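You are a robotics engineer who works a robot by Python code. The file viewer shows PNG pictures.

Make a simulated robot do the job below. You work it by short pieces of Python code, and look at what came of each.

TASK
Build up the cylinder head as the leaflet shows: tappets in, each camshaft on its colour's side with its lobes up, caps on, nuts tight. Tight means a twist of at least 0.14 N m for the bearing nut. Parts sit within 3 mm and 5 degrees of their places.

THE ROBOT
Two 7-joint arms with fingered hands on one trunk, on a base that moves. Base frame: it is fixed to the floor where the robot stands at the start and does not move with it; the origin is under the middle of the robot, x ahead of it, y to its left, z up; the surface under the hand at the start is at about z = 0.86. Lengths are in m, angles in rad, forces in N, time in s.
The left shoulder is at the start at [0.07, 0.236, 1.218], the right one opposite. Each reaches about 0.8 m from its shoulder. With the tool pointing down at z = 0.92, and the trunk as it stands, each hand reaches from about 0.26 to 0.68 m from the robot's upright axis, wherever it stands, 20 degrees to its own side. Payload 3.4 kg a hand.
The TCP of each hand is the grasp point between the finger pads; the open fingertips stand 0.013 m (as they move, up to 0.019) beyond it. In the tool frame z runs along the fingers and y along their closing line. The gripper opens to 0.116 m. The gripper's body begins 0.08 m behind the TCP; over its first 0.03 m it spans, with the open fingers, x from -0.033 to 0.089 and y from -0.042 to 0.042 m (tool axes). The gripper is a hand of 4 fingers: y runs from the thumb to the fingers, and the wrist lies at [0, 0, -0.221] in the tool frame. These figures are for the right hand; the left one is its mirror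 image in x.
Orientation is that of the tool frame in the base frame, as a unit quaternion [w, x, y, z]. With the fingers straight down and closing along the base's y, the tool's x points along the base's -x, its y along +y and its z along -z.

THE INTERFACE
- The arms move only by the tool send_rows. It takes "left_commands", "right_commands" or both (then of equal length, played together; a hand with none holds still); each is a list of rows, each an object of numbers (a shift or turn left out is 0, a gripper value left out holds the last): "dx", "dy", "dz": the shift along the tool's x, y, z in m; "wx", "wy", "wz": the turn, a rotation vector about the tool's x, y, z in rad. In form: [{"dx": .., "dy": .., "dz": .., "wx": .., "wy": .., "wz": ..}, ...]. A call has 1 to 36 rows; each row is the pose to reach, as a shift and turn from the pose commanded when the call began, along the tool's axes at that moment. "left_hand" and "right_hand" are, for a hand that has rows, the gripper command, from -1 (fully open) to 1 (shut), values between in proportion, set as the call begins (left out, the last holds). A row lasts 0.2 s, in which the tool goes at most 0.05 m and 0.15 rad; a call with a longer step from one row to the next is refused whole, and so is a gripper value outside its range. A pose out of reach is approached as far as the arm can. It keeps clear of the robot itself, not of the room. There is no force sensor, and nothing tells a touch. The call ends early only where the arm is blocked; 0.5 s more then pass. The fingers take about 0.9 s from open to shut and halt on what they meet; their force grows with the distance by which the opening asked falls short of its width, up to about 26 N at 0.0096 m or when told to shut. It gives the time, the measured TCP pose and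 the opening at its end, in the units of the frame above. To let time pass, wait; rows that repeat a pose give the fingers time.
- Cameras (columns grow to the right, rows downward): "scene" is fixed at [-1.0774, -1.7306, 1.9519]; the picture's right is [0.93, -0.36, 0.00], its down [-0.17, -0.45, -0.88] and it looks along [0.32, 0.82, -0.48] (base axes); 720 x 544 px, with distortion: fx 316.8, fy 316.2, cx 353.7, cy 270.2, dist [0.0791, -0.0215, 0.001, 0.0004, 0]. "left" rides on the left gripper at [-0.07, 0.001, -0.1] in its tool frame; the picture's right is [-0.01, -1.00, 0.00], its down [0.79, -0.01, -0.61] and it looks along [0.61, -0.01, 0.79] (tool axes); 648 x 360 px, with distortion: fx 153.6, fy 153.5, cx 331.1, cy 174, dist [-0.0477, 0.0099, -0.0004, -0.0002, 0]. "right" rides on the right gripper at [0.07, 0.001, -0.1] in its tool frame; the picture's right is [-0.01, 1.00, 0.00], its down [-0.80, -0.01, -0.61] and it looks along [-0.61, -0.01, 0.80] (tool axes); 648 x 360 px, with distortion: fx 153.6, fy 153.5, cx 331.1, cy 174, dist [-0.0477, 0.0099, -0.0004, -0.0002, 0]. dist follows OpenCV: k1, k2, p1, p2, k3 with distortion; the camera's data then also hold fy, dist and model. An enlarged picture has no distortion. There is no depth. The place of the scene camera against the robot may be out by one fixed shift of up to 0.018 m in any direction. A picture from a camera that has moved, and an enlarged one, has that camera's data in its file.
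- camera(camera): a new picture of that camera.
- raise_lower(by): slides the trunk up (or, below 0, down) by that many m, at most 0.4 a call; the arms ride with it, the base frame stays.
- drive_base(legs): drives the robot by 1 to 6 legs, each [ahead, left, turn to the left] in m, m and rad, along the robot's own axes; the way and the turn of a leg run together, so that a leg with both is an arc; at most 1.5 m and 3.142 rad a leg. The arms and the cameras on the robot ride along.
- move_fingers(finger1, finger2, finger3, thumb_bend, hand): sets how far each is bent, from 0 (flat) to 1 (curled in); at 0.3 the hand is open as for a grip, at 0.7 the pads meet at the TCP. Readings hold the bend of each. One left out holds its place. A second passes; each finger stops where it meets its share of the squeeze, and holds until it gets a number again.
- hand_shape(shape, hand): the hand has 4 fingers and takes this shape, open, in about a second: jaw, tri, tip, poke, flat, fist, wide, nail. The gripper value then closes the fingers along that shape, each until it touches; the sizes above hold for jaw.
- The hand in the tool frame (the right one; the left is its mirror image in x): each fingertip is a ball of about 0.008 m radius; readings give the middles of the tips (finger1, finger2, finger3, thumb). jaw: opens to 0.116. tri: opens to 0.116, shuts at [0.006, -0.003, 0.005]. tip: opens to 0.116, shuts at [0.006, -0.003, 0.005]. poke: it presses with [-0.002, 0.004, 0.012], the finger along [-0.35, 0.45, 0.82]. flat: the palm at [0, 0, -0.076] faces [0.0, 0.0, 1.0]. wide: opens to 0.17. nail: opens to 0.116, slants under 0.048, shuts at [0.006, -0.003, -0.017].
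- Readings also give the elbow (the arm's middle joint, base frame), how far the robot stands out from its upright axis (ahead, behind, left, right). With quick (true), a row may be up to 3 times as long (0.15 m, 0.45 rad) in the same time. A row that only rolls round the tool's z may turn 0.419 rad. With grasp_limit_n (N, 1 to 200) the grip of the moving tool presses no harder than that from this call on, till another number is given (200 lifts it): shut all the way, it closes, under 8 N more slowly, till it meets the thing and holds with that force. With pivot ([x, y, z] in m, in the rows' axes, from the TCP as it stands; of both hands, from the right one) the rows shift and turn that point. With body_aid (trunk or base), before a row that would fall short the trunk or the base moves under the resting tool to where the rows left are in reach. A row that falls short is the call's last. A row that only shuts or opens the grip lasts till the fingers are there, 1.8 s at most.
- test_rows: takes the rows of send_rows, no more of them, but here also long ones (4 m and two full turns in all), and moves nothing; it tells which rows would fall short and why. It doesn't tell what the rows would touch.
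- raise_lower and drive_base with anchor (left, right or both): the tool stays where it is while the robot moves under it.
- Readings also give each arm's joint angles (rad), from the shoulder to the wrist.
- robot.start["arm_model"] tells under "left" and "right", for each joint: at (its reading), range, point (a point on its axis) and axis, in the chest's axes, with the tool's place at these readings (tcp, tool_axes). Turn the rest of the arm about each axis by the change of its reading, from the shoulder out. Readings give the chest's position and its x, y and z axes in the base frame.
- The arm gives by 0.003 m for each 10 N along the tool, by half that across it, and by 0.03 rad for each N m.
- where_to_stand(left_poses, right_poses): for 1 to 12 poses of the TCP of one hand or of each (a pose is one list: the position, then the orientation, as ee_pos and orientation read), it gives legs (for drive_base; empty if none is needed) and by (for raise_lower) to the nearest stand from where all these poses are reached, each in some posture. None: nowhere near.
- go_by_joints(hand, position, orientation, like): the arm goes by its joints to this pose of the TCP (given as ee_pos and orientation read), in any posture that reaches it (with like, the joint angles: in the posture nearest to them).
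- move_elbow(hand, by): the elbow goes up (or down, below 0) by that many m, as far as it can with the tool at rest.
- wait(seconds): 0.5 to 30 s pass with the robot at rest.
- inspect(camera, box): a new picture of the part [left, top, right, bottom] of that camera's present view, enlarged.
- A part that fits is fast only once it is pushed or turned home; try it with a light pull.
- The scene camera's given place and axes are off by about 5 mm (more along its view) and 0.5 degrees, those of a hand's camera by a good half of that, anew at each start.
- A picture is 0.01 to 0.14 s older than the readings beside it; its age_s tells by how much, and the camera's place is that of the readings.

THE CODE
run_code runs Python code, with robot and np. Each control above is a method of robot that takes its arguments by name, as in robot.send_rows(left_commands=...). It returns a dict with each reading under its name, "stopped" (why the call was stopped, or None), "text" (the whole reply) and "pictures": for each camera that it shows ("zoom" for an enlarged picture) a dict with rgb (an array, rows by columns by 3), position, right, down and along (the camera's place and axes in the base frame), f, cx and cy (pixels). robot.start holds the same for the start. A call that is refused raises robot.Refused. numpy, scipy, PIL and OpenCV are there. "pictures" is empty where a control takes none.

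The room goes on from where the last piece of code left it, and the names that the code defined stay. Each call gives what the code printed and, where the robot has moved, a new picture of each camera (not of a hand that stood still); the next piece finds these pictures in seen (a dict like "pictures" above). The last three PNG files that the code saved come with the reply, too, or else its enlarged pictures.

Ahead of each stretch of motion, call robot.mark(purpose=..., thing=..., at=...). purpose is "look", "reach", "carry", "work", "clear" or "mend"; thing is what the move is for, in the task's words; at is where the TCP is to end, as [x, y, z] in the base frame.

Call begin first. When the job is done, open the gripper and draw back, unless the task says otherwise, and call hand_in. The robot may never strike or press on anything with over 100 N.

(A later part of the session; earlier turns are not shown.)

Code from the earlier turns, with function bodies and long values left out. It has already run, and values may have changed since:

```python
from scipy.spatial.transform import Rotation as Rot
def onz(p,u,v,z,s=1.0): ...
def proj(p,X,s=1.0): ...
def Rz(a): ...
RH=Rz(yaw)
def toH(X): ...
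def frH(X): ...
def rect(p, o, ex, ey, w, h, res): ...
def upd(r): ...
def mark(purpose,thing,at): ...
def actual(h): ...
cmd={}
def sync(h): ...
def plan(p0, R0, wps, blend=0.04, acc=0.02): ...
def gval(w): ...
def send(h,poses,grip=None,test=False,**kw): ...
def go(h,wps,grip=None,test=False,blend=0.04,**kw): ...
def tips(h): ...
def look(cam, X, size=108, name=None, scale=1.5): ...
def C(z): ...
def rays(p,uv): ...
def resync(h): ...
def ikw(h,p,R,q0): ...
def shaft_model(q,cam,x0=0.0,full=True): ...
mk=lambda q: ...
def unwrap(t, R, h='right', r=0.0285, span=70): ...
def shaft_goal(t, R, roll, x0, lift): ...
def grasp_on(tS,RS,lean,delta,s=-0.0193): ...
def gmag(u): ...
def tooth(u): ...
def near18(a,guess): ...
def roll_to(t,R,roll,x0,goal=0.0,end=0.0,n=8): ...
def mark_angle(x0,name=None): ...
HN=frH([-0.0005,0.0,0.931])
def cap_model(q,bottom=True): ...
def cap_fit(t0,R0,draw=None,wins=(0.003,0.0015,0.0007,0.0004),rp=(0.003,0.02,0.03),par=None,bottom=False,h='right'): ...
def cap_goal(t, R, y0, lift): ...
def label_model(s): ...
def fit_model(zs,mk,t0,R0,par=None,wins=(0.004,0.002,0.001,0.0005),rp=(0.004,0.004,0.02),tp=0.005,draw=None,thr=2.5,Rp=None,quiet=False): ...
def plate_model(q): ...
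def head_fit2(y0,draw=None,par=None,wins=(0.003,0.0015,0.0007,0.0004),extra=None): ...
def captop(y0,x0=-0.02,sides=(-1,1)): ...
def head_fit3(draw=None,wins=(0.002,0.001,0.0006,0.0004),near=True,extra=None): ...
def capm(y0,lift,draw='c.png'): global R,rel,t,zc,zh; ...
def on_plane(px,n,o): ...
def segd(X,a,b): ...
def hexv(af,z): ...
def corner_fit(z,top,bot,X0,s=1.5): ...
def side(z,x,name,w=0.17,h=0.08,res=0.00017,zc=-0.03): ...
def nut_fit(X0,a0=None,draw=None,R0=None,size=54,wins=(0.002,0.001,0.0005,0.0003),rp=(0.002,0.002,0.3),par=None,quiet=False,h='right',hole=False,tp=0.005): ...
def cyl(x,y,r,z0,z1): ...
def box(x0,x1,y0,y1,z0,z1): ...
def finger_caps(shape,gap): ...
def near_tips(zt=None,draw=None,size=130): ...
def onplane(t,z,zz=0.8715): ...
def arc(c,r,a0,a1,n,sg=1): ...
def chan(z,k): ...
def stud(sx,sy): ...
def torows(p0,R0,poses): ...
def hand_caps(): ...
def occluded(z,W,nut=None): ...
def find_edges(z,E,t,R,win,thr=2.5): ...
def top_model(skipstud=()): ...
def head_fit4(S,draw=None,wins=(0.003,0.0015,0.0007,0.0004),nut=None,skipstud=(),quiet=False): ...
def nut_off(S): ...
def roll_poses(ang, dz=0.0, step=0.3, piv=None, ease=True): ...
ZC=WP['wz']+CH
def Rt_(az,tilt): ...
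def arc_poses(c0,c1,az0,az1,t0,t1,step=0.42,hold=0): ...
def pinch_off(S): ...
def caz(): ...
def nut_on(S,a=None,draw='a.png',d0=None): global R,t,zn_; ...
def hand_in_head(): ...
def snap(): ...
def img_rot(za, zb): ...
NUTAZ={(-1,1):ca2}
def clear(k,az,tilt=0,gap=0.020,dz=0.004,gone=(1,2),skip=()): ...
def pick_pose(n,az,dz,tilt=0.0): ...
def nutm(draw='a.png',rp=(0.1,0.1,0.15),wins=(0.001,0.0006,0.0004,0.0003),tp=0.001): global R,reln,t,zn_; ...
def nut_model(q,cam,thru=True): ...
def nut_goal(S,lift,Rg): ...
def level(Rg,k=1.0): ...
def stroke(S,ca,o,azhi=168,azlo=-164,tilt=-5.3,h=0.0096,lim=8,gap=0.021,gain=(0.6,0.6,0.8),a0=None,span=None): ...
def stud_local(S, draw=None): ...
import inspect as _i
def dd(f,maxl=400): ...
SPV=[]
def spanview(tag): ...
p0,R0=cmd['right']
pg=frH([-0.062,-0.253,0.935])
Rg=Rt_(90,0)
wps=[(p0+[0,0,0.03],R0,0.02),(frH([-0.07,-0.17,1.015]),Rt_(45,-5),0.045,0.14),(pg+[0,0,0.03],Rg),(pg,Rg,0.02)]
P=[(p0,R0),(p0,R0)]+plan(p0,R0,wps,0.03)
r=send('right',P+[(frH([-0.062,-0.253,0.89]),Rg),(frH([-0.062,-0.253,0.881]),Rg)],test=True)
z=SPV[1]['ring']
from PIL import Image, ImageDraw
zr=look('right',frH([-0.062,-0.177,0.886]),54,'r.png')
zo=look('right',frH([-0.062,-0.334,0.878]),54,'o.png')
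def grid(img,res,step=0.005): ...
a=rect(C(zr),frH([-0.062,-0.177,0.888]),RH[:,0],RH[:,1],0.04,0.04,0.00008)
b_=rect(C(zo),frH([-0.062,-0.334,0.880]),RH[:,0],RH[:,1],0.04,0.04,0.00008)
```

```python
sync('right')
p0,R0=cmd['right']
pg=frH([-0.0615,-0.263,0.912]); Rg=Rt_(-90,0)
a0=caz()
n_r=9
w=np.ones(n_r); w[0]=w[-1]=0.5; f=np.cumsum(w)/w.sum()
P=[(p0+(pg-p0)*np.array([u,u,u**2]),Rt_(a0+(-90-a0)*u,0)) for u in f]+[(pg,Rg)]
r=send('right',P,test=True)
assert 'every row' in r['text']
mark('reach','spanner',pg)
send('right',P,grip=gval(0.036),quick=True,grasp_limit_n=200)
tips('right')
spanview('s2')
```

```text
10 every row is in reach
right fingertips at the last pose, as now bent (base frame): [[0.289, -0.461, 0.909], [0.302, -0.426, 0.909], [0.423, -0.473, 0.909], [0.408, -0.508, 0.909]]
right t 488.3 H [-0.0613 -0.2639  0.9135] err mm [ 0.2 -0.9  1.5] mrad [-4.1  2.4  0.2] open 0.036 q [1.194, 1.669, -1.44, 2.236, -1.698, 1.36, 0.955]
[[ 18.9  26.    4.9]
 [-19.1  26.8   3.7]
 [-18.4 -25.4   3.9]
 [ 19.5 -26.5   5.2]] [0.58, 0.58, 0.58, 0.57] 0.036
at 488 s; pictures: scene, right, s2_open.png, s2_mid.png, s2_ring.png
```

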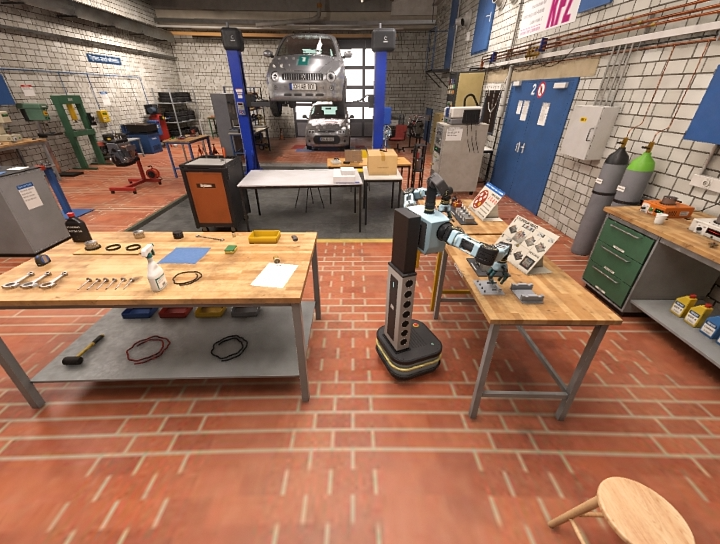

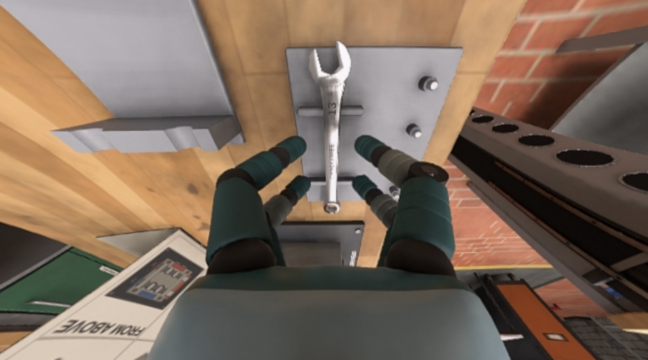

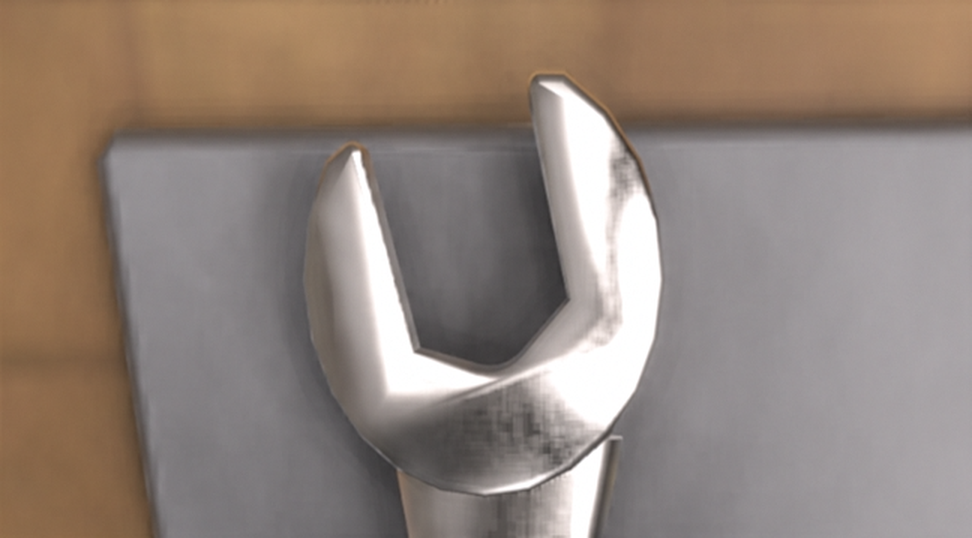

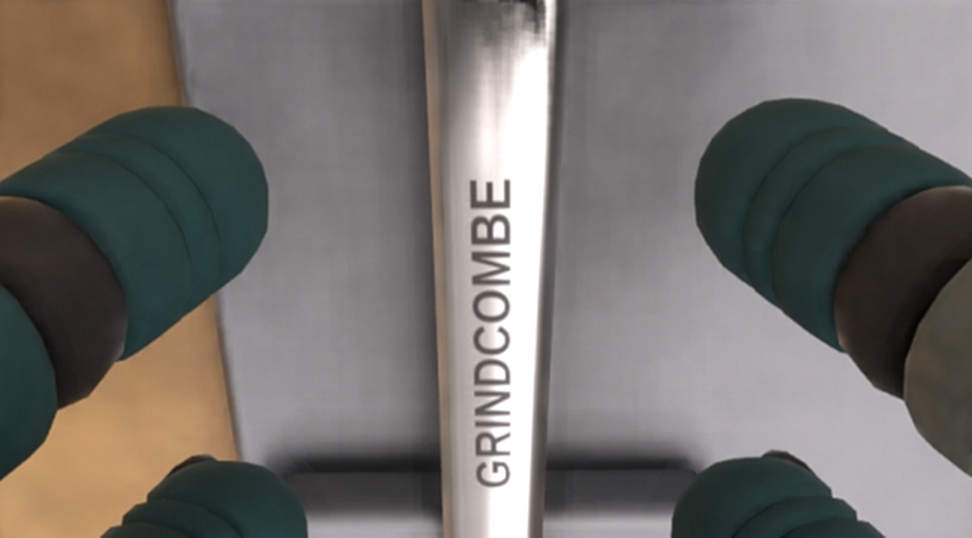

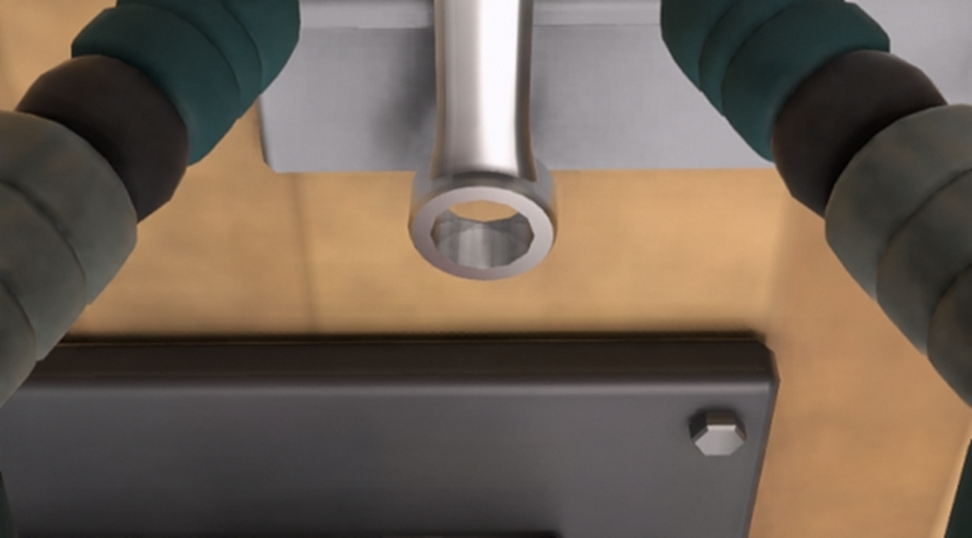

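```python
def tri(*obs):
    A=np.zeros((3,3)); bb=np.zeros(3); L=[]
    for z,u,v in obs:
        c=C(z); d=rays(c,[[u/1.5,v/1.5]])[0]; o=np.array(c['position']); M_=np.eye(3)-np.outer(d,d); A+=M_; bb+=M_@o; L.append((o,M_))
    X=np.linalg.solve(A,bb)
    return np.round(toH(X)*1000,1), np.round([np.linalg.norm(M_@(X-o))*1000 for o,M_ in L],2)
s0,s1,s2=SPV[0],SPV[1],SPV[2]
print('throat -x',tri((s1['open2'],397,272),(s2['open'],568,299)))
print('throat +x',tri((s1['open2'],570,232),(s2['open'],417,348)))
print('E end',tri((s1['mid'],490,375),(s2['mid'],490,180)))
print('G',tri((s1['mid'],485,42),(s2['mid'],493,488)))
print('plate corner',tri((s1['open2'],897,203),(s2['open'],111,144)))
print('s0 throat -x top', tri((s0['open'],407,400),(s2['open'],568,299)))
c=C(s0['open']); 
for nm,(u,v) in (('top',(407,400)),('bot',(425,345)),('toptip',(665,401)),('bottip',(612,347))):
    print(nm,[np.round(toH(onz(c,u,v,zz,1.5))*1000,1) for zz in (0.875,0.88,0.885)])
ims=[]
for zz in (0.8825,):
    ims.append(np.array(grid(rect(C(s2['open']),frH([-0.0615,-0.331,zz]),RH[:,0],RH[:,1],0.04,0.04,0.00008),0.00008)))
ims.append(np.array(grid(rect(C(robot.camera(camera='right')['pictures']['right']|{'cam':'right'}),frH([-0.0615,-0.263,0.877]),RH[:,0],RH[:,1],0.2,0.2,0.0004),0.0004,0.01)))
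Image.fromarray(np.hstack(ims)).save('c.png')
```

```text
throat -x (array([ -68.7, -332.1,  880.6]), array([0.11, 0.11]))
throat +x (array([ -55.6, -328.8,  879.9]), array([0.05, 0.05]))
E end (array([ -62.1, -270.7,  881.1]), array([0.04, 0.04]))
G (array([ -62.1, -229. ,  881.2]), array([0.05, 0.05]))
plate corner (array([ -27.4, -343.6,  861.4]), array([0.29, 0.29]))
s0 throat -x top (array([ -67.8, -332.3,  882.6]), array([0.75, 0.75]))
top [array([ -70. , -341.9,  875. ]), array([ -68. , -335.7,  880. ]), array([ -66.1, -329.4,  885. ])]
bot [array([ -67.1, -339.1,  875. ]), array([ -65.4, -333.1,  880. ]), array([ -63.7, -327. ,  885. ])]
toptip [array([ -66. , -356.8,  875. ]), array([ -64.4, -349.5,  880. ]), array([ -62.8, -342.1,  885. ])]
bottip [array([ -64.4, -349.5,  875. ]), array([ -62.9, -342.7,  880. ]), array([ -61.4, -335.9,  885. ])]
Traceback (most recent call last):
  File "code218", line 21, in <module>
    Image.fromarray(np.hstack(ims)).save('c.png')
                    ~~~~~~~~~^^^^^
ValueError: all the input array dimensions except for the concatenation axis must match exactly, but along dimension 0, the array at index 0 has size 499 and the array at index 1 has size 500
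at 488 s; pictures: none, as the robot has not moved
```

```python
sync('right')
pg=frH([-0.0621,-0.2625,0.8825]); Rg=Rt_(-90,0)
mark('reach','spanner',pg)
go('right',[(pg,Rg,0.012)],grip=gval(0.03))
tips('right')
spanview('s3')
s3=SPV[3]
look('right',frH([-0.062,-0.28,0.878]),108,'d.png');
```

```text
right t 489.5 H [-0.0602 -0.2619  0.8829] err mm [1.9 0.6 0.4] mrad [ 4.  -3.6 -0.9] open 0.0297 q [1.136, 1.642, -1.485, 2.211, -1.763, 1.267, 0.969]
[[ 19.4  23.3   4.7]
 [-18.6  23.1   4.1]
 [-19.  -22.4   4.8]
 [ 18.7 -22.4   5.1]] [0.6, 0.6, 0.6, 0.6] 0.0297
at 489 s; pictures: scene, right, s3_mid.png, s3_ring.png, d.png
```

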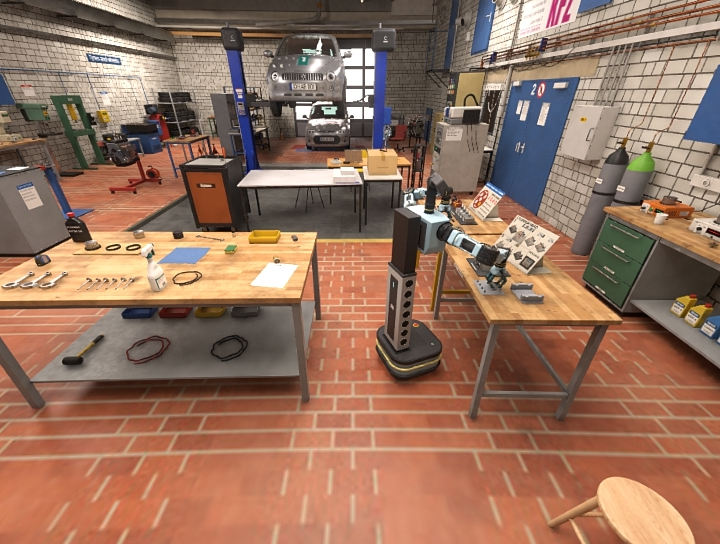

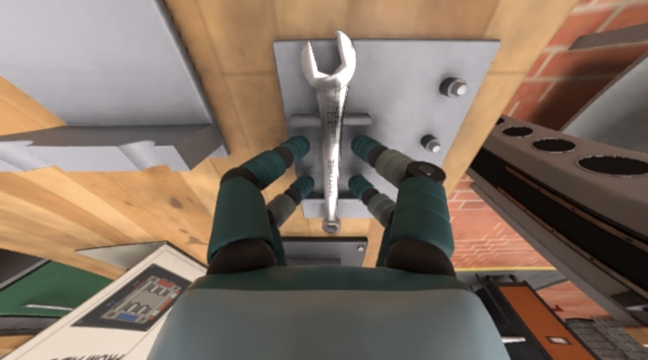

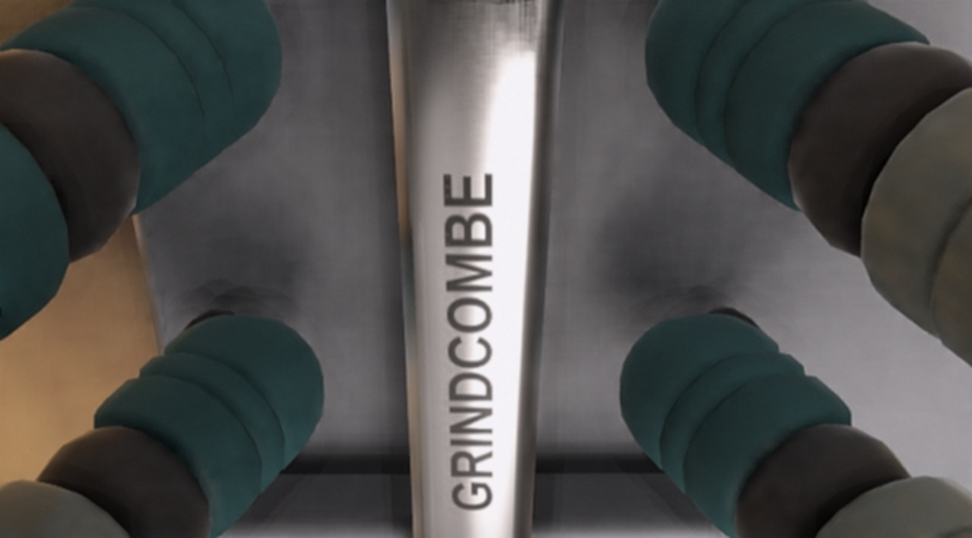

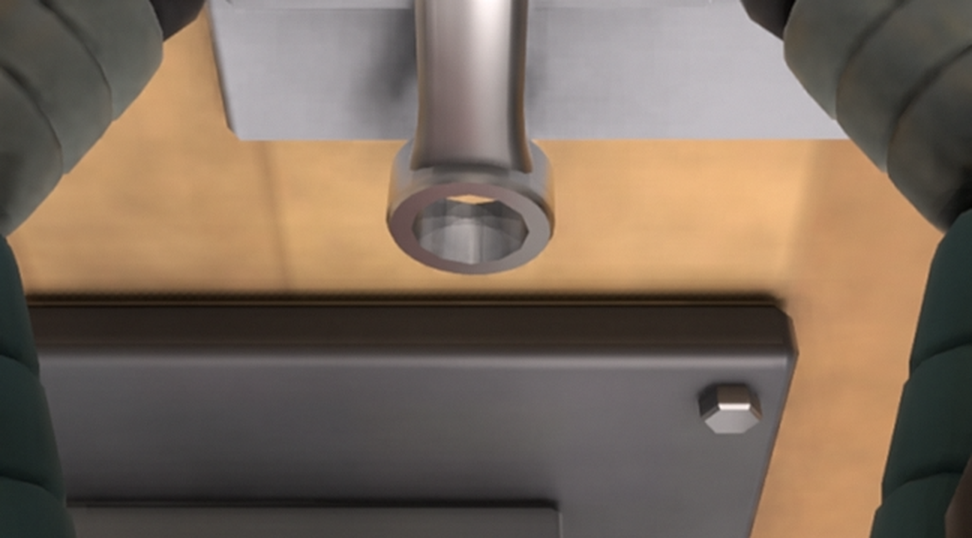

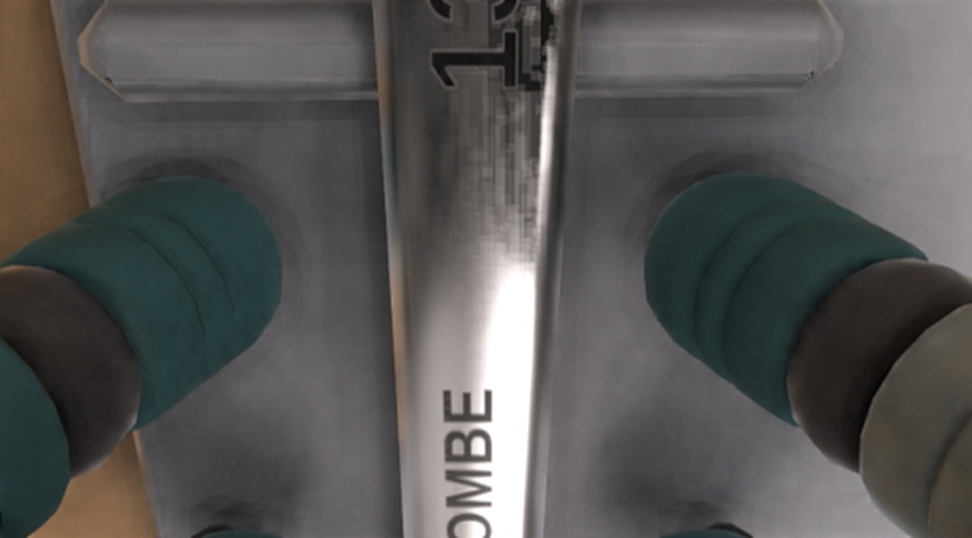

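```python
print('E',tri((s1['mid'],490,375),(s3['mid'],468,175)),'G',tri((s1['mid'],485,42),(s3['mid'],473,511)))
c=C(s3['mid'])
for zz in (0.879,0.881,0.883):
    a=onz(c,468,175,zz,1.5); b=onz(c,473,511,zz,1.5); print(zz,np.linalg.norm(a-b)*1000,np.round(toH(a)*1000,1),np.round(toH(b)*1000,1))
pos,Rt=actual('right'); print(toH(pos))
zj=look('right',frH([-0.062,-0.333,0.88]),108,'o.png'); s3['jaw']=zj
full=robot.camera(camera='right')['pictures']['right']; full['cam']='right'
grid(rect(C(zj),frH([-0.062,-0.333,0.881]),RH[:,0],RH[:,1],0.04,0.04,0.00005),0.00005).save('c.png')
zp=look('right',frH([-0.141,-0.30,0.882]),108,'p.png')
```

```text
E (array([ -61.3, -270.6,  881.4]), array([0.77, 0.77])) G (array([ -61.4, -229. ,  881.4]), array([0.84, 0.84]))
0.879 42.57522053431702 [ -60.5 -269.1  879. ] [ -60.5 -226.5  879. ]
0.881 41.752991358330796 [ -60.5 -270.3  881. ] [ -60.5 -228.6  881. ]
0.883 40.930762182344516 [ -60.5 -271.6  883. ] [ -60.5 -230.7  883. ]
[-0.0602 -0.2619  0.8829]
at 489 s; pictures: o.png, c.png, p.png
```

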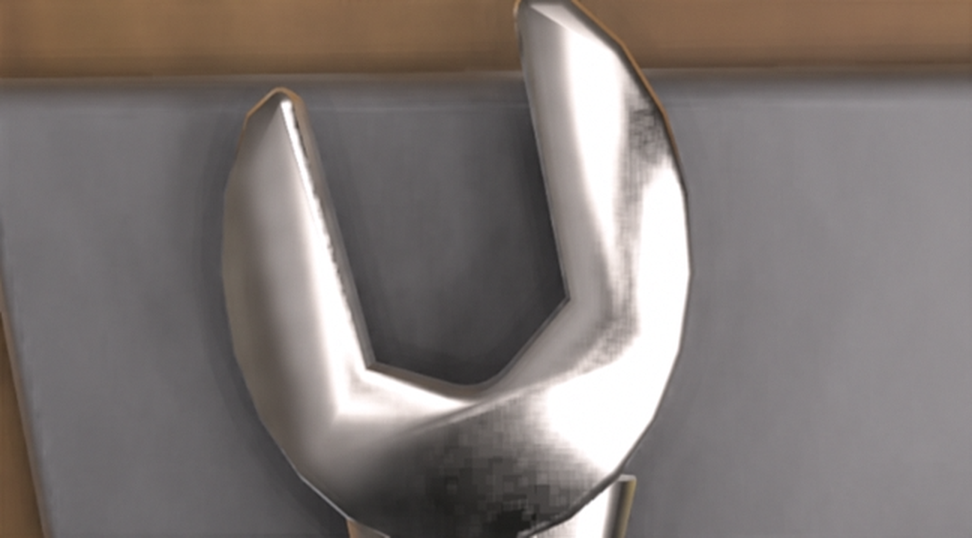

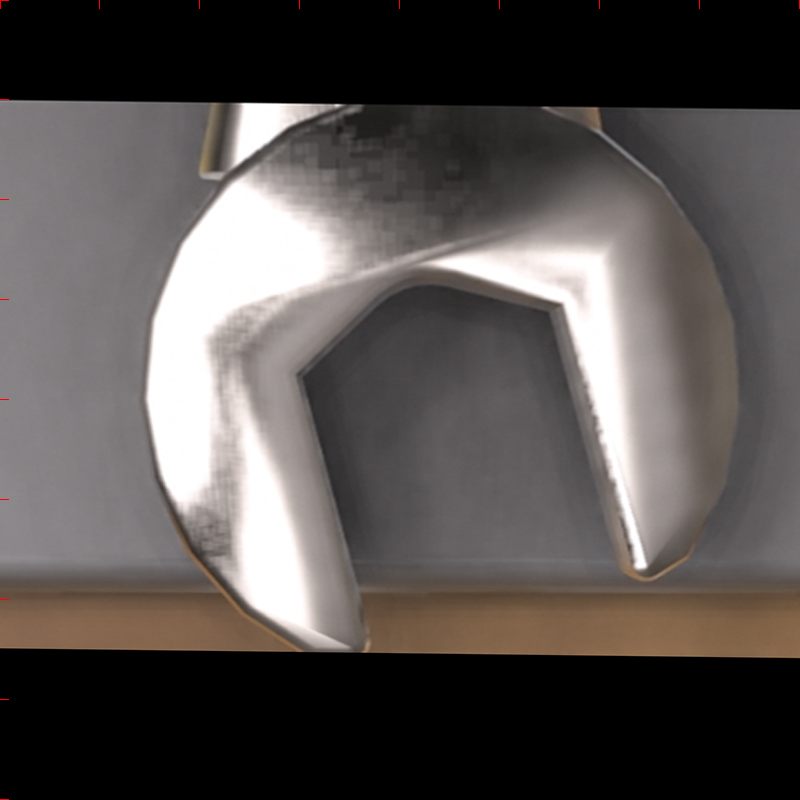

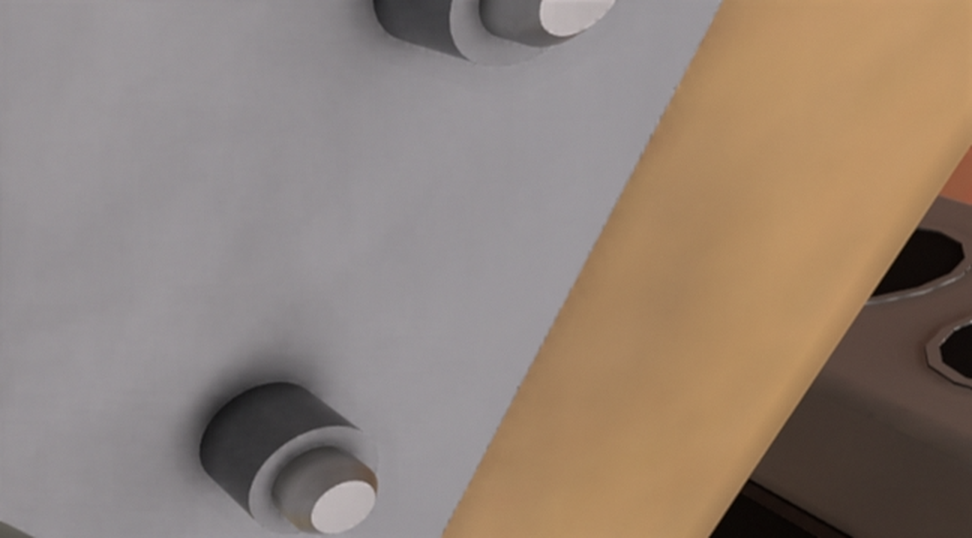

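```python
p0,R0=cmd['right']
SP_HOME=(actual('right')[0].copy(),R0.copy())
mark('reach','spanner',p0)
send('right',[(p0,R0)],grip=1.0,grasp_limit_n=200)
tips('right')
mark('carry','spanner',p0+[0,0,0.04])
send('right',[(p0+[0,0,z],R0) for z in (0.004,0.012,0.024,0.035,0.04)])
tips('right')
pos,Rt=actual('right')
zj=look('right',pos+Rt@[0.071,0,0.003],108,'o.png')
zm=look('right',pos+Rt@[0.0,0,0.003],108,'m.png')
```

```text
right t 490.9 H [-0.0603 -0.2619  0.8826] err mm [1.8 0.6 0.1] mrad [ 4.5 -3.8 -0.7] open 0.01 q [1.136, 1.642, -1.487, 2.211, -1.765, 1.267, 0.97]
[[ 18.8  13.    4.3]
 [-19.   12.7   4.1]
 [-19.4  -8.8   4. ]
 [ 18.5  -9.6   3.1]] [0.67, 0.67, 0.69, 0.67] 0.01
right t 492.4 H [-0.0606 -0.2615  0.9229] err mm [1.5 1.  0.4] mrad [ 4.1 -5.4 -0.2] open 0.0099 q [1.187, 1.682, -1.405, 2.251, -1.679, 1.368, 0.955]
[[ 18.8  13.    4.3]
 [-19.   12.7   4.1]
 [-19.4  -8.8   4. ]
 [ 18.5  -9.6   3.1]] [0.67, 0.67, 0.69, 0.67] 0.0099
at 492 s; pictures: scene, right, o.png, m.png
```

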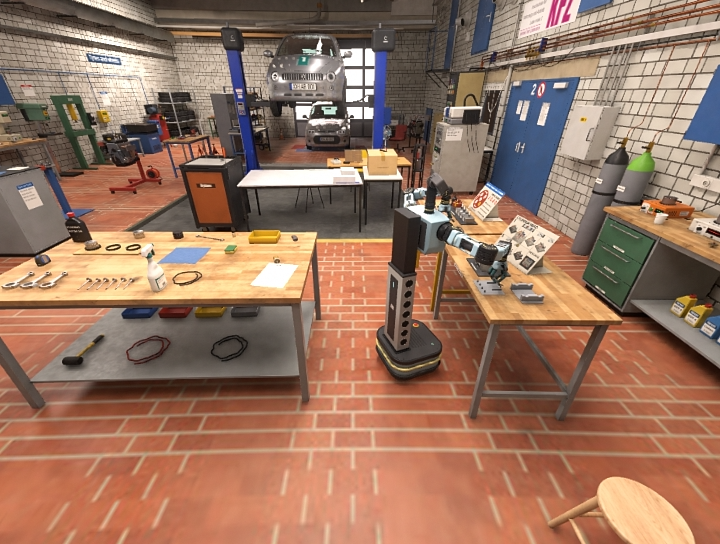

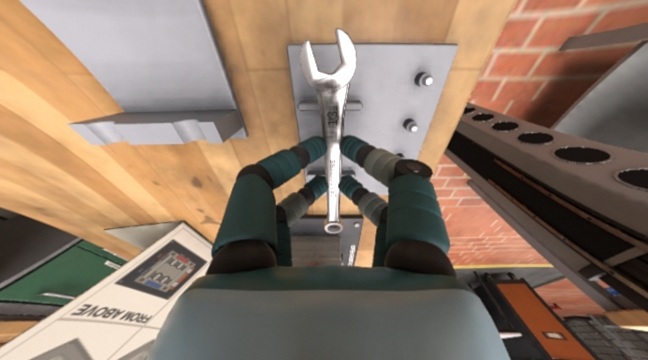

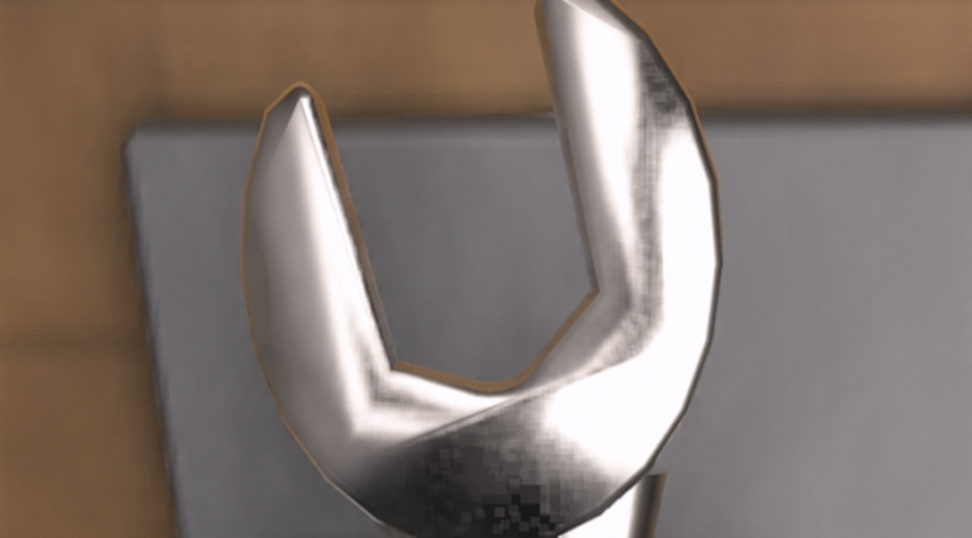

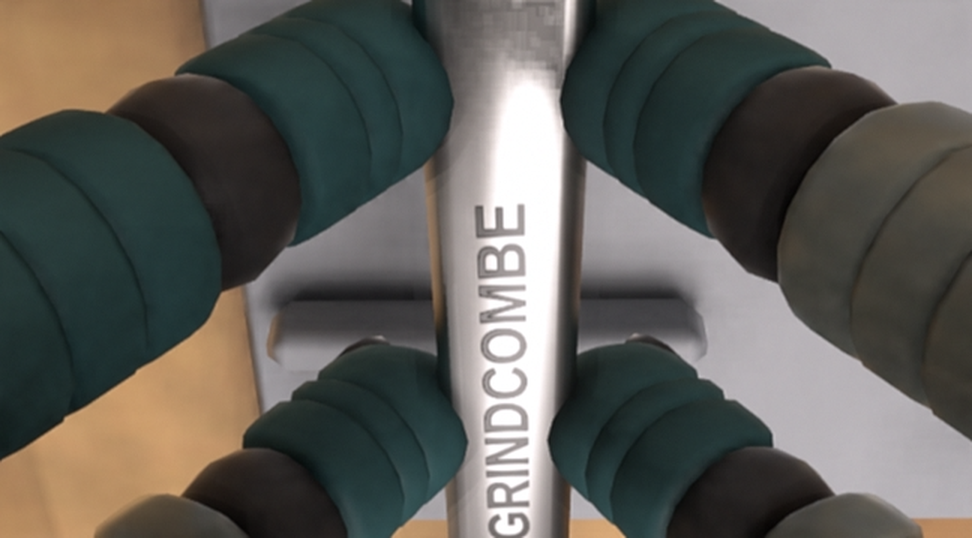

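```python
from scipy.optimize import least_squares
import scipy.ndimage as ndi
cam3=toH(C(s3['jaw'])['position'])
def px2(u,v,z):
    X=np.array([-0.062+(u-399.5)*5e-5,-0.333-(v-399.5)*5e-5,0.881])
    return cam3+(X-cam3)*(z-cam3[2])/(0.881-cam3[2])
ZB=0.876
outL=[px2(u,v,0.878) for u,v in [(222,180),(180,245),(152,318),(143,400),(157,477),(190,550),(245,612)]]
outR=[px2(u,v,0.878) for u,v in [(600,131),(660,178),(705,244),(732,320),(740,395),(727,478),(690,556)]]
inL=[px2(u,v,ZB) for u,v in [(302,377),(364,612)]]; inR=[px2(u,v,ZB) for u,v in [(551,309),(619,563)]]
thr=[px2(u,v,ZB) for u,v in [(302,377),(400,291)]]; thr2=[px2(u,v,ZB) for u,v in [(452,288),(551,309)]]
dx=(inL[1]-inL[0])/np.linalg.norm(inL[1]-inL[0])+(inR[1]-inR[0])/np.linalg.norm(inR[1]-inR[0]); dx/=np.linalg.norm(dx)
jaz=np.degrees(np.arctan2(dx[1],dx[0])); RJ=Rz(np.radians(jaz))
oJ=(inL[0]+inR[0])/2+dx*0.0042
JM={k:(np.array(v)-oJ)@RJ for k,v in dict(outL=outL,outR=outR,inL=inL,inR=inR,thr=thr,thr2=thr2).items()}
print(jaz,oJ); 
for k,v in JM.items(): print(k,np.round(v*1000,2).tolist())
print('apex',np.round((px2(425,284,ZB)-oJ)@RJ*1000,2))
def samp(poly,step=0.0005,trim=0.0006):
    P=[];T=[]
    for a,b in zip(poly[:-1],poly[1:]):
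        L=np.linalg.norm(b-a); 
        for s in np.arange(trim,L-trim+1e-9,step): P.append(a+(b-a)*s/L); T.append((b-a)/L)
    return np.array(P),np.array(T)
def edgefit(z,polys,t,R,free=(0,1,2,5),wins=(0.0015,0.0008,0.0004,0.0003),prior=None,draw=None):
    c=C(z); img=ndi.gaussian_filter(z['rgb'].astype(float),(1,1,0)); Hh,Ww=img.shape[:2]
    PT=[samp(p) for p in polys]; P=np.vstack([a for a,b in PT]); T=np.vstack([b for a,b in PT])
    t0=t.copy(); R0=R.copy(); x=np.zeros(6)
    pr=np.array(prior if prior is not None else [0.01]*3+[0.3]*3)
    def pose(x): return t0+R0@x[:3], R0@Rot.from_rotvec(x[3:]).as_matrix()
    for w in wins:
        t,R=pose(x); X=t+P@R.T; uv=proj(c,X); uv2=proj(c,X+0.0005*T@R.T); d=uv2-uv; sc=np.linalg.norm(d,axis=1)/0.0005
        d/=np.linalg.norm(d,axis=1)[:,None]; nn=np.c_[-d[:,1],d[:,0]]
        W=w*np.median(sc); ss=np.arange(-W,W+0.01,0.5)
        Q=uv[:,None,:]+ss[None,:,None]*nn[:,None,:]
        g=0
        for ch in range(3):
            a=ndi.map_coordinates(img[...,ch],[Q[...,1]+0.7*nn[:,None,1],Q[...,0]+0.7*nn[:,None,0]],order=1,mode='nearest')-ndi.map_coordinates(img[...,ch],[Q[...,1]-0.7*nn[:,None,1],Q[...,0]-0.7*nn[:,None,0]],order=1,mode='nearest')
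            g=g+a**2
        g=np.sqrt(g); k=np.argmax(g,1); gm=g.max(1)
        ok=(gm>4)&(k>0)&(k<len(ss)-1)&(uv[:,0]>3)&(uv[:,0]<Ww-4)&(uv[:,1]>3)&(uv[:,1]<Hh-4)
        E=uv+ss[k][:,None]*nn
        def fun(y):
            xx=x.copy(); xx[list(free)]=y; t,R=pose(xx)
            return np.r_[((proj(c,t+P[ok]@R.T)-E[ok])*nn[ok]).sum(1),xx[list(free)]/pr[list(free)]]
        s=least_squares(fun,x[list(free)],loss='soft_l1',f_scale=1.0,x_scale=pr[list(free)]); x[list(free)]=s.x
    t,R=pose(x); r_=s.fun[:ok.sum()]
    if draw:
        im=Image.fromarray(z['rgb']).resize((int(Ww*1.5),int(Hh*1.5)),Image.LANCZOS); dr=ImageDraw.Draw(im)
        for u,v in (proj(c,t+P@R.T)+0.5)*1.5-0.5: dr.ellipse([u-1,v-1,u+1,v+1],fill=(0,255,0))
        im.save(draw)
    return t,R,(int((abs(r_)<1.5).sum()),len(P))
# reference check and held pose
tJ0,RJ0,q=edgefit(s3['jaw'],list(JM.values()),frH(oJ),RH@RJ); print('ref',toH(tJ0)*1000,q)
p3=SP_HOME[0]; 
pos,Rt=actual('right')
relJ=(SP_HOME[1].T@(frH(oJ)-p3)+[0,0.0015,-0.002],SP_HOME[1].T@RH@RJ)
def jawm(draw=None,free=(0,1,2,5),wins=(0.002,0.001,0.0005,0.0003),quiet=False):
    global relJ,zj
    pos,Rt=actual('right')
    zj=look('right',pos+Rt@(relJ[0]+[0.003,0,0]),120)
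    t,R,q=edgefit(zj,list(JM.values()),pos+Rt@relJ[0],Rt@relJ[1],free,wins,draw=draw)
    relJ=(Rt.T@(t-pos),Rt.T@R)
    if not quiet: print('jaw in tool mm',np.round(relJ[0]*1000,2),'jaw angle',round(-np.degrees(np.arctan2(relJ[1][1,0],relJ[1][0,0])),2),'up',np.round(relJ[1][:,2],3),q)
    return t,R
jawm('a.png');
```

```text
-75.11643892441182 [-0.0595 -0.3341  0.876 ]
outL [[-14.95, -8.05, 2.0], [-12.27, -11.0, 2.0], [-9.01, -13.36, 2.0], [-5.05, -14.89, 2.0], [-1.03, -15.21, 2.0], [3.04, -14.54, 2.0], [6.85, -12.62, 2.0]]
outR [[-12.39, 11.4, 2.0], [-9.26, 13.76, 2.0], [-5.38, 15.13, 2.0], [-1.24, 15.47, 2.0], [2.6, 14.88, 2.0], [6.55, 13.13, 2.0], [9.95, 10.26, 2.0]]
inL [[-4.15, -6.77, 0.0], [8.6, -6.79, 0.0]]
inR [[-4.25, 6.77, 0.0], [9.55, 6.8, 0.0]]
thr [[-4.15, -6.77, 0.0], [-7.19, -0.64, 0.0]]
thr2 [[-6.64, 2.03, 0.0], [-4.25, 6.77, 0.0]]
apex [-7.21  0.72  0.  ]
ref [ -59.53   -333.7783  875.4854] (87, 147)
jaw in tool mm [71.39 -0.46  5.05] jaw angle -1.03 up [-0. -0. -1.] (41, 147)
at 492 s; pictures: a.png
```

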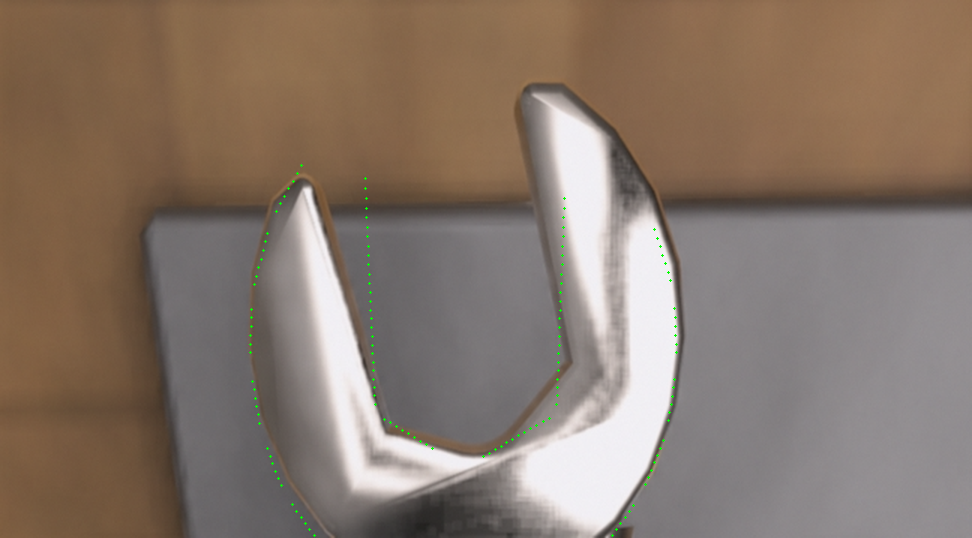

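```python
pos,Rt=actual('right')
zj=look('right',pos+Rt@[0.074,0,0.003],120)
c=C(zj)
# hand-picked silhouette points on the 1.5x picture a.png
def ontool(c,u,v,zt):
    d=Rt.T@rays(c,[[u/1.5,v/1.5]])[0]; o=Rt.T@(np.array(c['position'])-pos); return o+d*(zt-o[2])/d[2]
relJ=(np.array([0.0717,0.0008,0.0048]),np.diag([1,-1,-1.])@Rz(np.radians(15)))
jawm('a.png',wins=(0.0008,0.0005,0.0003,0.0003));
```

```text
jaw in tool mm [70.72  0.59  6.76] jaw angle 3.74 up [-0. -0. -1.] (29, 147)
at 492 s; pictures: a.png
```

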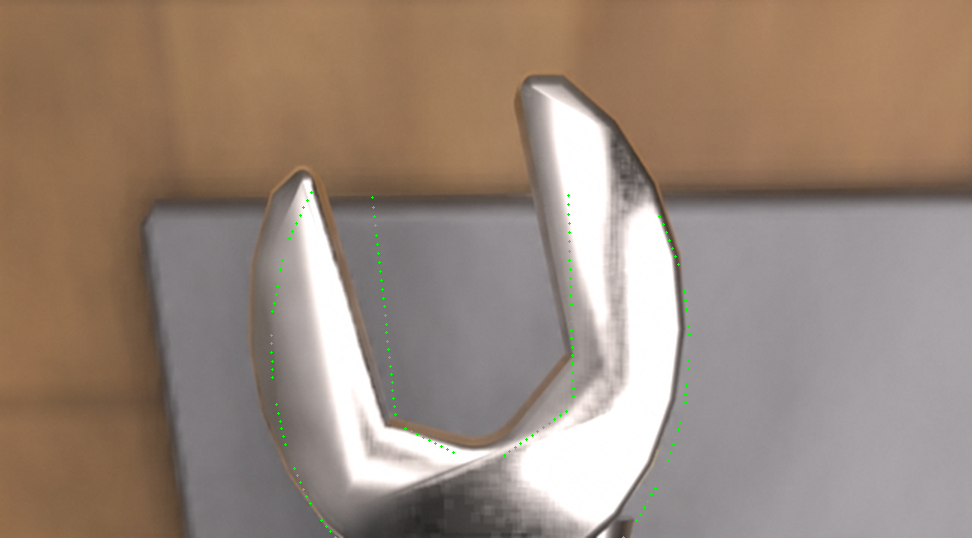

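```python
def pl_dist(p,poly):
    best=1e9
    for a,b in zip(poly[:-1],poly[1:]):
        d=b-a; L=np.linalg.norm(d); s=np.clip((p-a)@d/L**2,-0.4,1.4); e=p-a-s*d
        v=np.linalg.norm(e)*np.sign(d[0]*e[1]-d[1]*e[0])
        if abs(v)<abs(best): best=v
    return best
def jawhand(z,pts,corners,free=(0,1,2,5),draw='a.png'):
    global relJ
    pos,Rt=actual('right'); c=C(z); t0=pos+Rt@relJ[0]; R0=Rt@relJ[1]
    def pose(y):
        x=np.zeros(6); x[list(free)]=y; return t0+R0@x[:3],R0@Rot.from_rotvec(x[3:]).as_matrix()
    def fun(y):
        t,R=pose(y); r=[]
        for k,L in pts.items():
            poly=(proj(c,t+JM[k]@R.T)+0.5)*1.5-0.5
            r+=[pl_dist(np.array(p,float),poly) for p in L]
        for k,p in corners.items(): r+=list(((proj(c,t+JM[k][:1]@R.T)[0]+0.5)*1.5-0.5)-p)
        return np.array(r)
    s=least_squares(fun,np.zeros(len(free)),x_scale=np.array([.001]*3+[.05]*3)[list(free)])
    t,R=pose(s.x); relJ=(Rt.T@(t-pos),Rt.T@R)
    print('res px',np.round(s.fun,1)); print('jaw in tool mm',np.round(relJ[0]*1000,2),'angle',round(-np.degrees(np.arctan2(relJ[1][1,0],relJ[1][0,0])),2),'up',np.round(relJ[1][:,2],3))
    jawdraw(z,draw)
def jawdraw(z,name,extra=()):
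    pos,Rt=actual('right'); t=pos+Rt@relJ[0]; R=Rt@relJ[1]; c=C(z); Hh,Ww=z['rgb'].shape[:2]
    im=Image.fromarray(z['rgb']).resize((int(Ww*1.5),int(Hh*1.5)),Image.LANCZOS); dr=ImageDraw.Draw(im)
    P=np.vstack([samp(p,0.0005,0)[0] for p in JM.values()])
    for u,v in (proj(c,t+P@R.T)+0.5)*1.5-0.5: dr.ellipse([u-1,v-1,u+1,v+1],fill=(0,255,0))
    for X in extra:
        for u,v in (proj(c,X)+0.5)*1.5-0.5: dr.ellipse([u-1,v-1,u+1,v+1],fill=(0,255,255))
    im.save(name)
relJ=(np.array([0.0717,0.0008,0.0048]),np.diag([1,-1,-1.])@Rz(np.radians(15)))
jawhand(zj,dict(inR=[(320,182)],inL=[(516,104)],outR=[(250,335),(255,265),(285,465),(270,200)],outL=[(685,330),(680,262),(655,465),(659,190)]),dict(inR=(391,421),inL=(571,351)))
```

```text
res px [-2.1  0.4  1.2  0.3  1.8  0.5 -0.3 -0.1  2.2 -0.7  4.1  0.2 -1.3  0.1]
jaw in tool mm [72.39 -0.61  4.43] angle 17.05 up [-0. -0. -1.]
at 492 s; pictures: a.png
```

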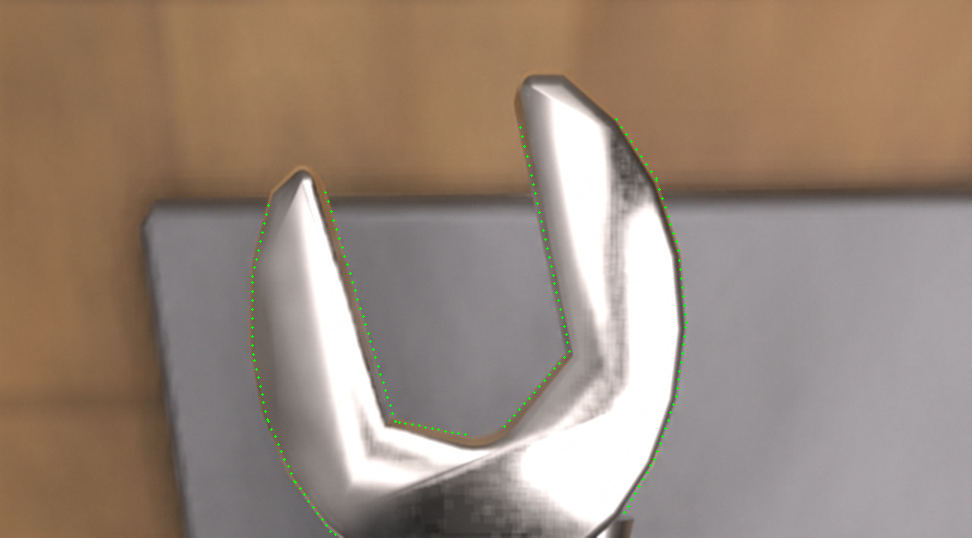

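```python
def jaw_goal(S,jaz,back,lift,head=None):
    th,Rh=head if head is not None else (HN,RH)
    Rj=Rh@Rz(np.radians(jaz)); tj=th+Rh@np.array([S[0],S[1],ZC+lift])-Rj[:,0]*back
    Rg=Rj@relJ[1].T
    return tj-Rg@relJ[0],Rg
JAZ={(1,-1):NUTAZ[(1,-1)]-120,(1,1):NUTAZ[(1,1)]-60,(-1,1):NUTAZ[(-1,1)]-60,(-1,-1):NUTAZ[(-1,-1)]-60}
print(JAZ)
p0,R0=cmd['right']
poses=[(frH([-0.03,-0.2,1.02]),R0)]
for k,a in JAZ.items():
    S_=stud(*k)
    poses+=[jaw_goal(S_,a,0.016,0.025),jaw_goal(S_,a,0.0,0.001),jaw_goal(S_,a-45,0.0,0.001),jaw_goal(S_,a-45,0.0,0.025)]
    print(k,[np.round(toH(p[0]),3).tolist() for p in poses[-4:-1]])
r=robot.test_rows(right_commands=torows(p0,R0,poses)); print(r['text'][:600])
```

```text
{(1, -1): np.float64(-85.12401145657245), (1, 1): -40.0, (-1, 1): np.float64(-49.590748777998144), (-1, -1): -10.899999999999999}
(1, -1) [[0.077, 0.025, 1.007], [0.078, 0.009, 0.983], [0.124, -0.022, 0.983]]
(1, 1) [[0.011, 0.133, 1.007], [0.024, 0.122, 0.983], [0.078, 0.133, 0.983]]
(-1, 1) [[-0.104, 0.14, 1.007], [-0.094, 0.128, 0.983], [-0.038, 0.13, 0.983]]
(-1, -1) [[-0.144, -0.026, 1.007], [-0.129, -0.029, 0.983], [-0.086, 0.007, 0.983]]
every row is in reach
right fingertips at the last pose, as now bent (base frame): [[0.415, -0.223, 1.004], [0.418, -0.185, 1.004], [0.44, -0.187, 1.004], [0.438, -0.225, 1.005]]
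at 492 s; pictures: scene
```

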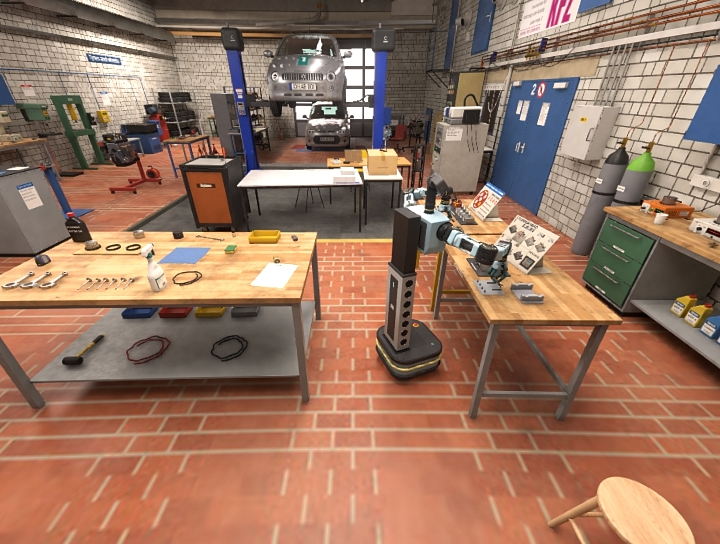

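```python
S=stud(-1,-1); JA=49.1
sync('right')
p0,R0=cmd['right']
pg,Rg=jaw_goal(S,JA,0.016,0.024)
wps=[(frH([-0.085,-0.245,0.99]),Rt_(-70,0),0.04,0.13),(frH([-0.13,-0.17,1.025]),Rt_(0,0),0.04,0.14),(pg+[0,0,0.008],Rg,0.03),(pg,Rg,0.01)]
P=plan(p0,R0,wps,0.03,0.012)
r=send('right',P+[jaw_goal(S,JA,0.016,0.001),jaw_goal(S,JA,0,0.001),jaw_goal(S,JA-60,0,0.001)],test=True)
assert 'every row' in r['text']
# spanner ends against the head on the way
for p,R in P[::2]:
    e1=toH(p+R@[0.085,0,0.005]); e2=toH(p+R@[-0.092,0,0.005]); print(np.round(e1,3),np.round(e2,3))
```

```text
23 every row is in reach
right fingertips at the last pose, as now bent (base frame): [[0.379, -0.246, 0.978], [0.354, -0.218, 0.978], [0.37, -0.203, 0.978], [0.396, -0.231, 0.979]]
[-0.06  -0.346  0.921] [-0.063 -0.169  0.922]
[-0.058 -0.338  0.948] [-0.086 -0.163  0.948]
[-0.054 -0.316  0.984] [-0.124 -0.154  0.984]
[-0.044 -0.29   0.994] [-0.155 -0.153  0.994]
[-0.038 -0.256  1.002] [-0.183 -0.155  1.002]
[-0.037 -0.219  1.01 ] [-0.204 -0.16   1.01 ]
[-0.041 -0.178  1.016] [-0.218 -0.167  1.016]
[-0.049 -0.132  1.016] [-0.222 -0.168  1.016]
[-0.058 -0.088  1.011] [-0.218 -0.164  1.011]
[-0.064 -0.068  1.006] [-0.214 -0.162  1.006]
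at 492 s; pictures: scene
```

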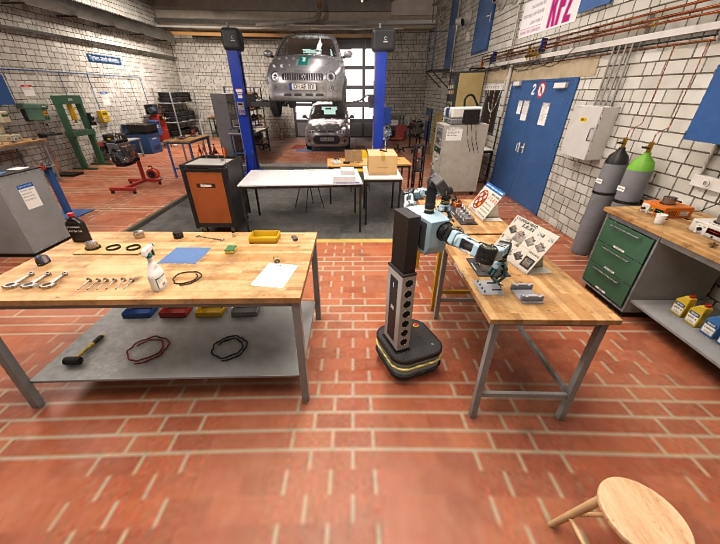

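```python
mark('carry','spanner',pg)
send('right',P)
tips('right')
pos,Rt=actual('right')
zj=look('right',pos+Rt@[0.078,0,0.003],130)
Xn=HN+RH@np.array([S[0],S[1],ZC+0.0065])
def hexp(r=0.013/np.sqrt(3)): return np.array([[r*np.cos(a),r*np.sin(a),0] for a in np.radians(np.arange(0,361,60))])
jawdraw(zj,'a.png',[Xn+samp(hexp(),0.0005,0)[0]@(RH@Rz(np.radians(JA))).T])
```

```text
right t 496.9 H [-0.1377 -0.1137  1.0042] err mm [-1.7 -0.7 -1.5] mrad [-1.3  4.3 -1.1] open 0.0099 q [1.36, 1.196, -1.25, 2.449, -1.522, 1.712, -0.513]
[[ 18.8  13.    4.3]
 [-19.   12.7   4.1]
 [-18.8 -10.3   4.4]
 [ 19.4 -11.2   4.1]] [0.67, 0.67, 0.69, 0.67] 0.0099
at 497 s; pictures: scene, right, a.png
```

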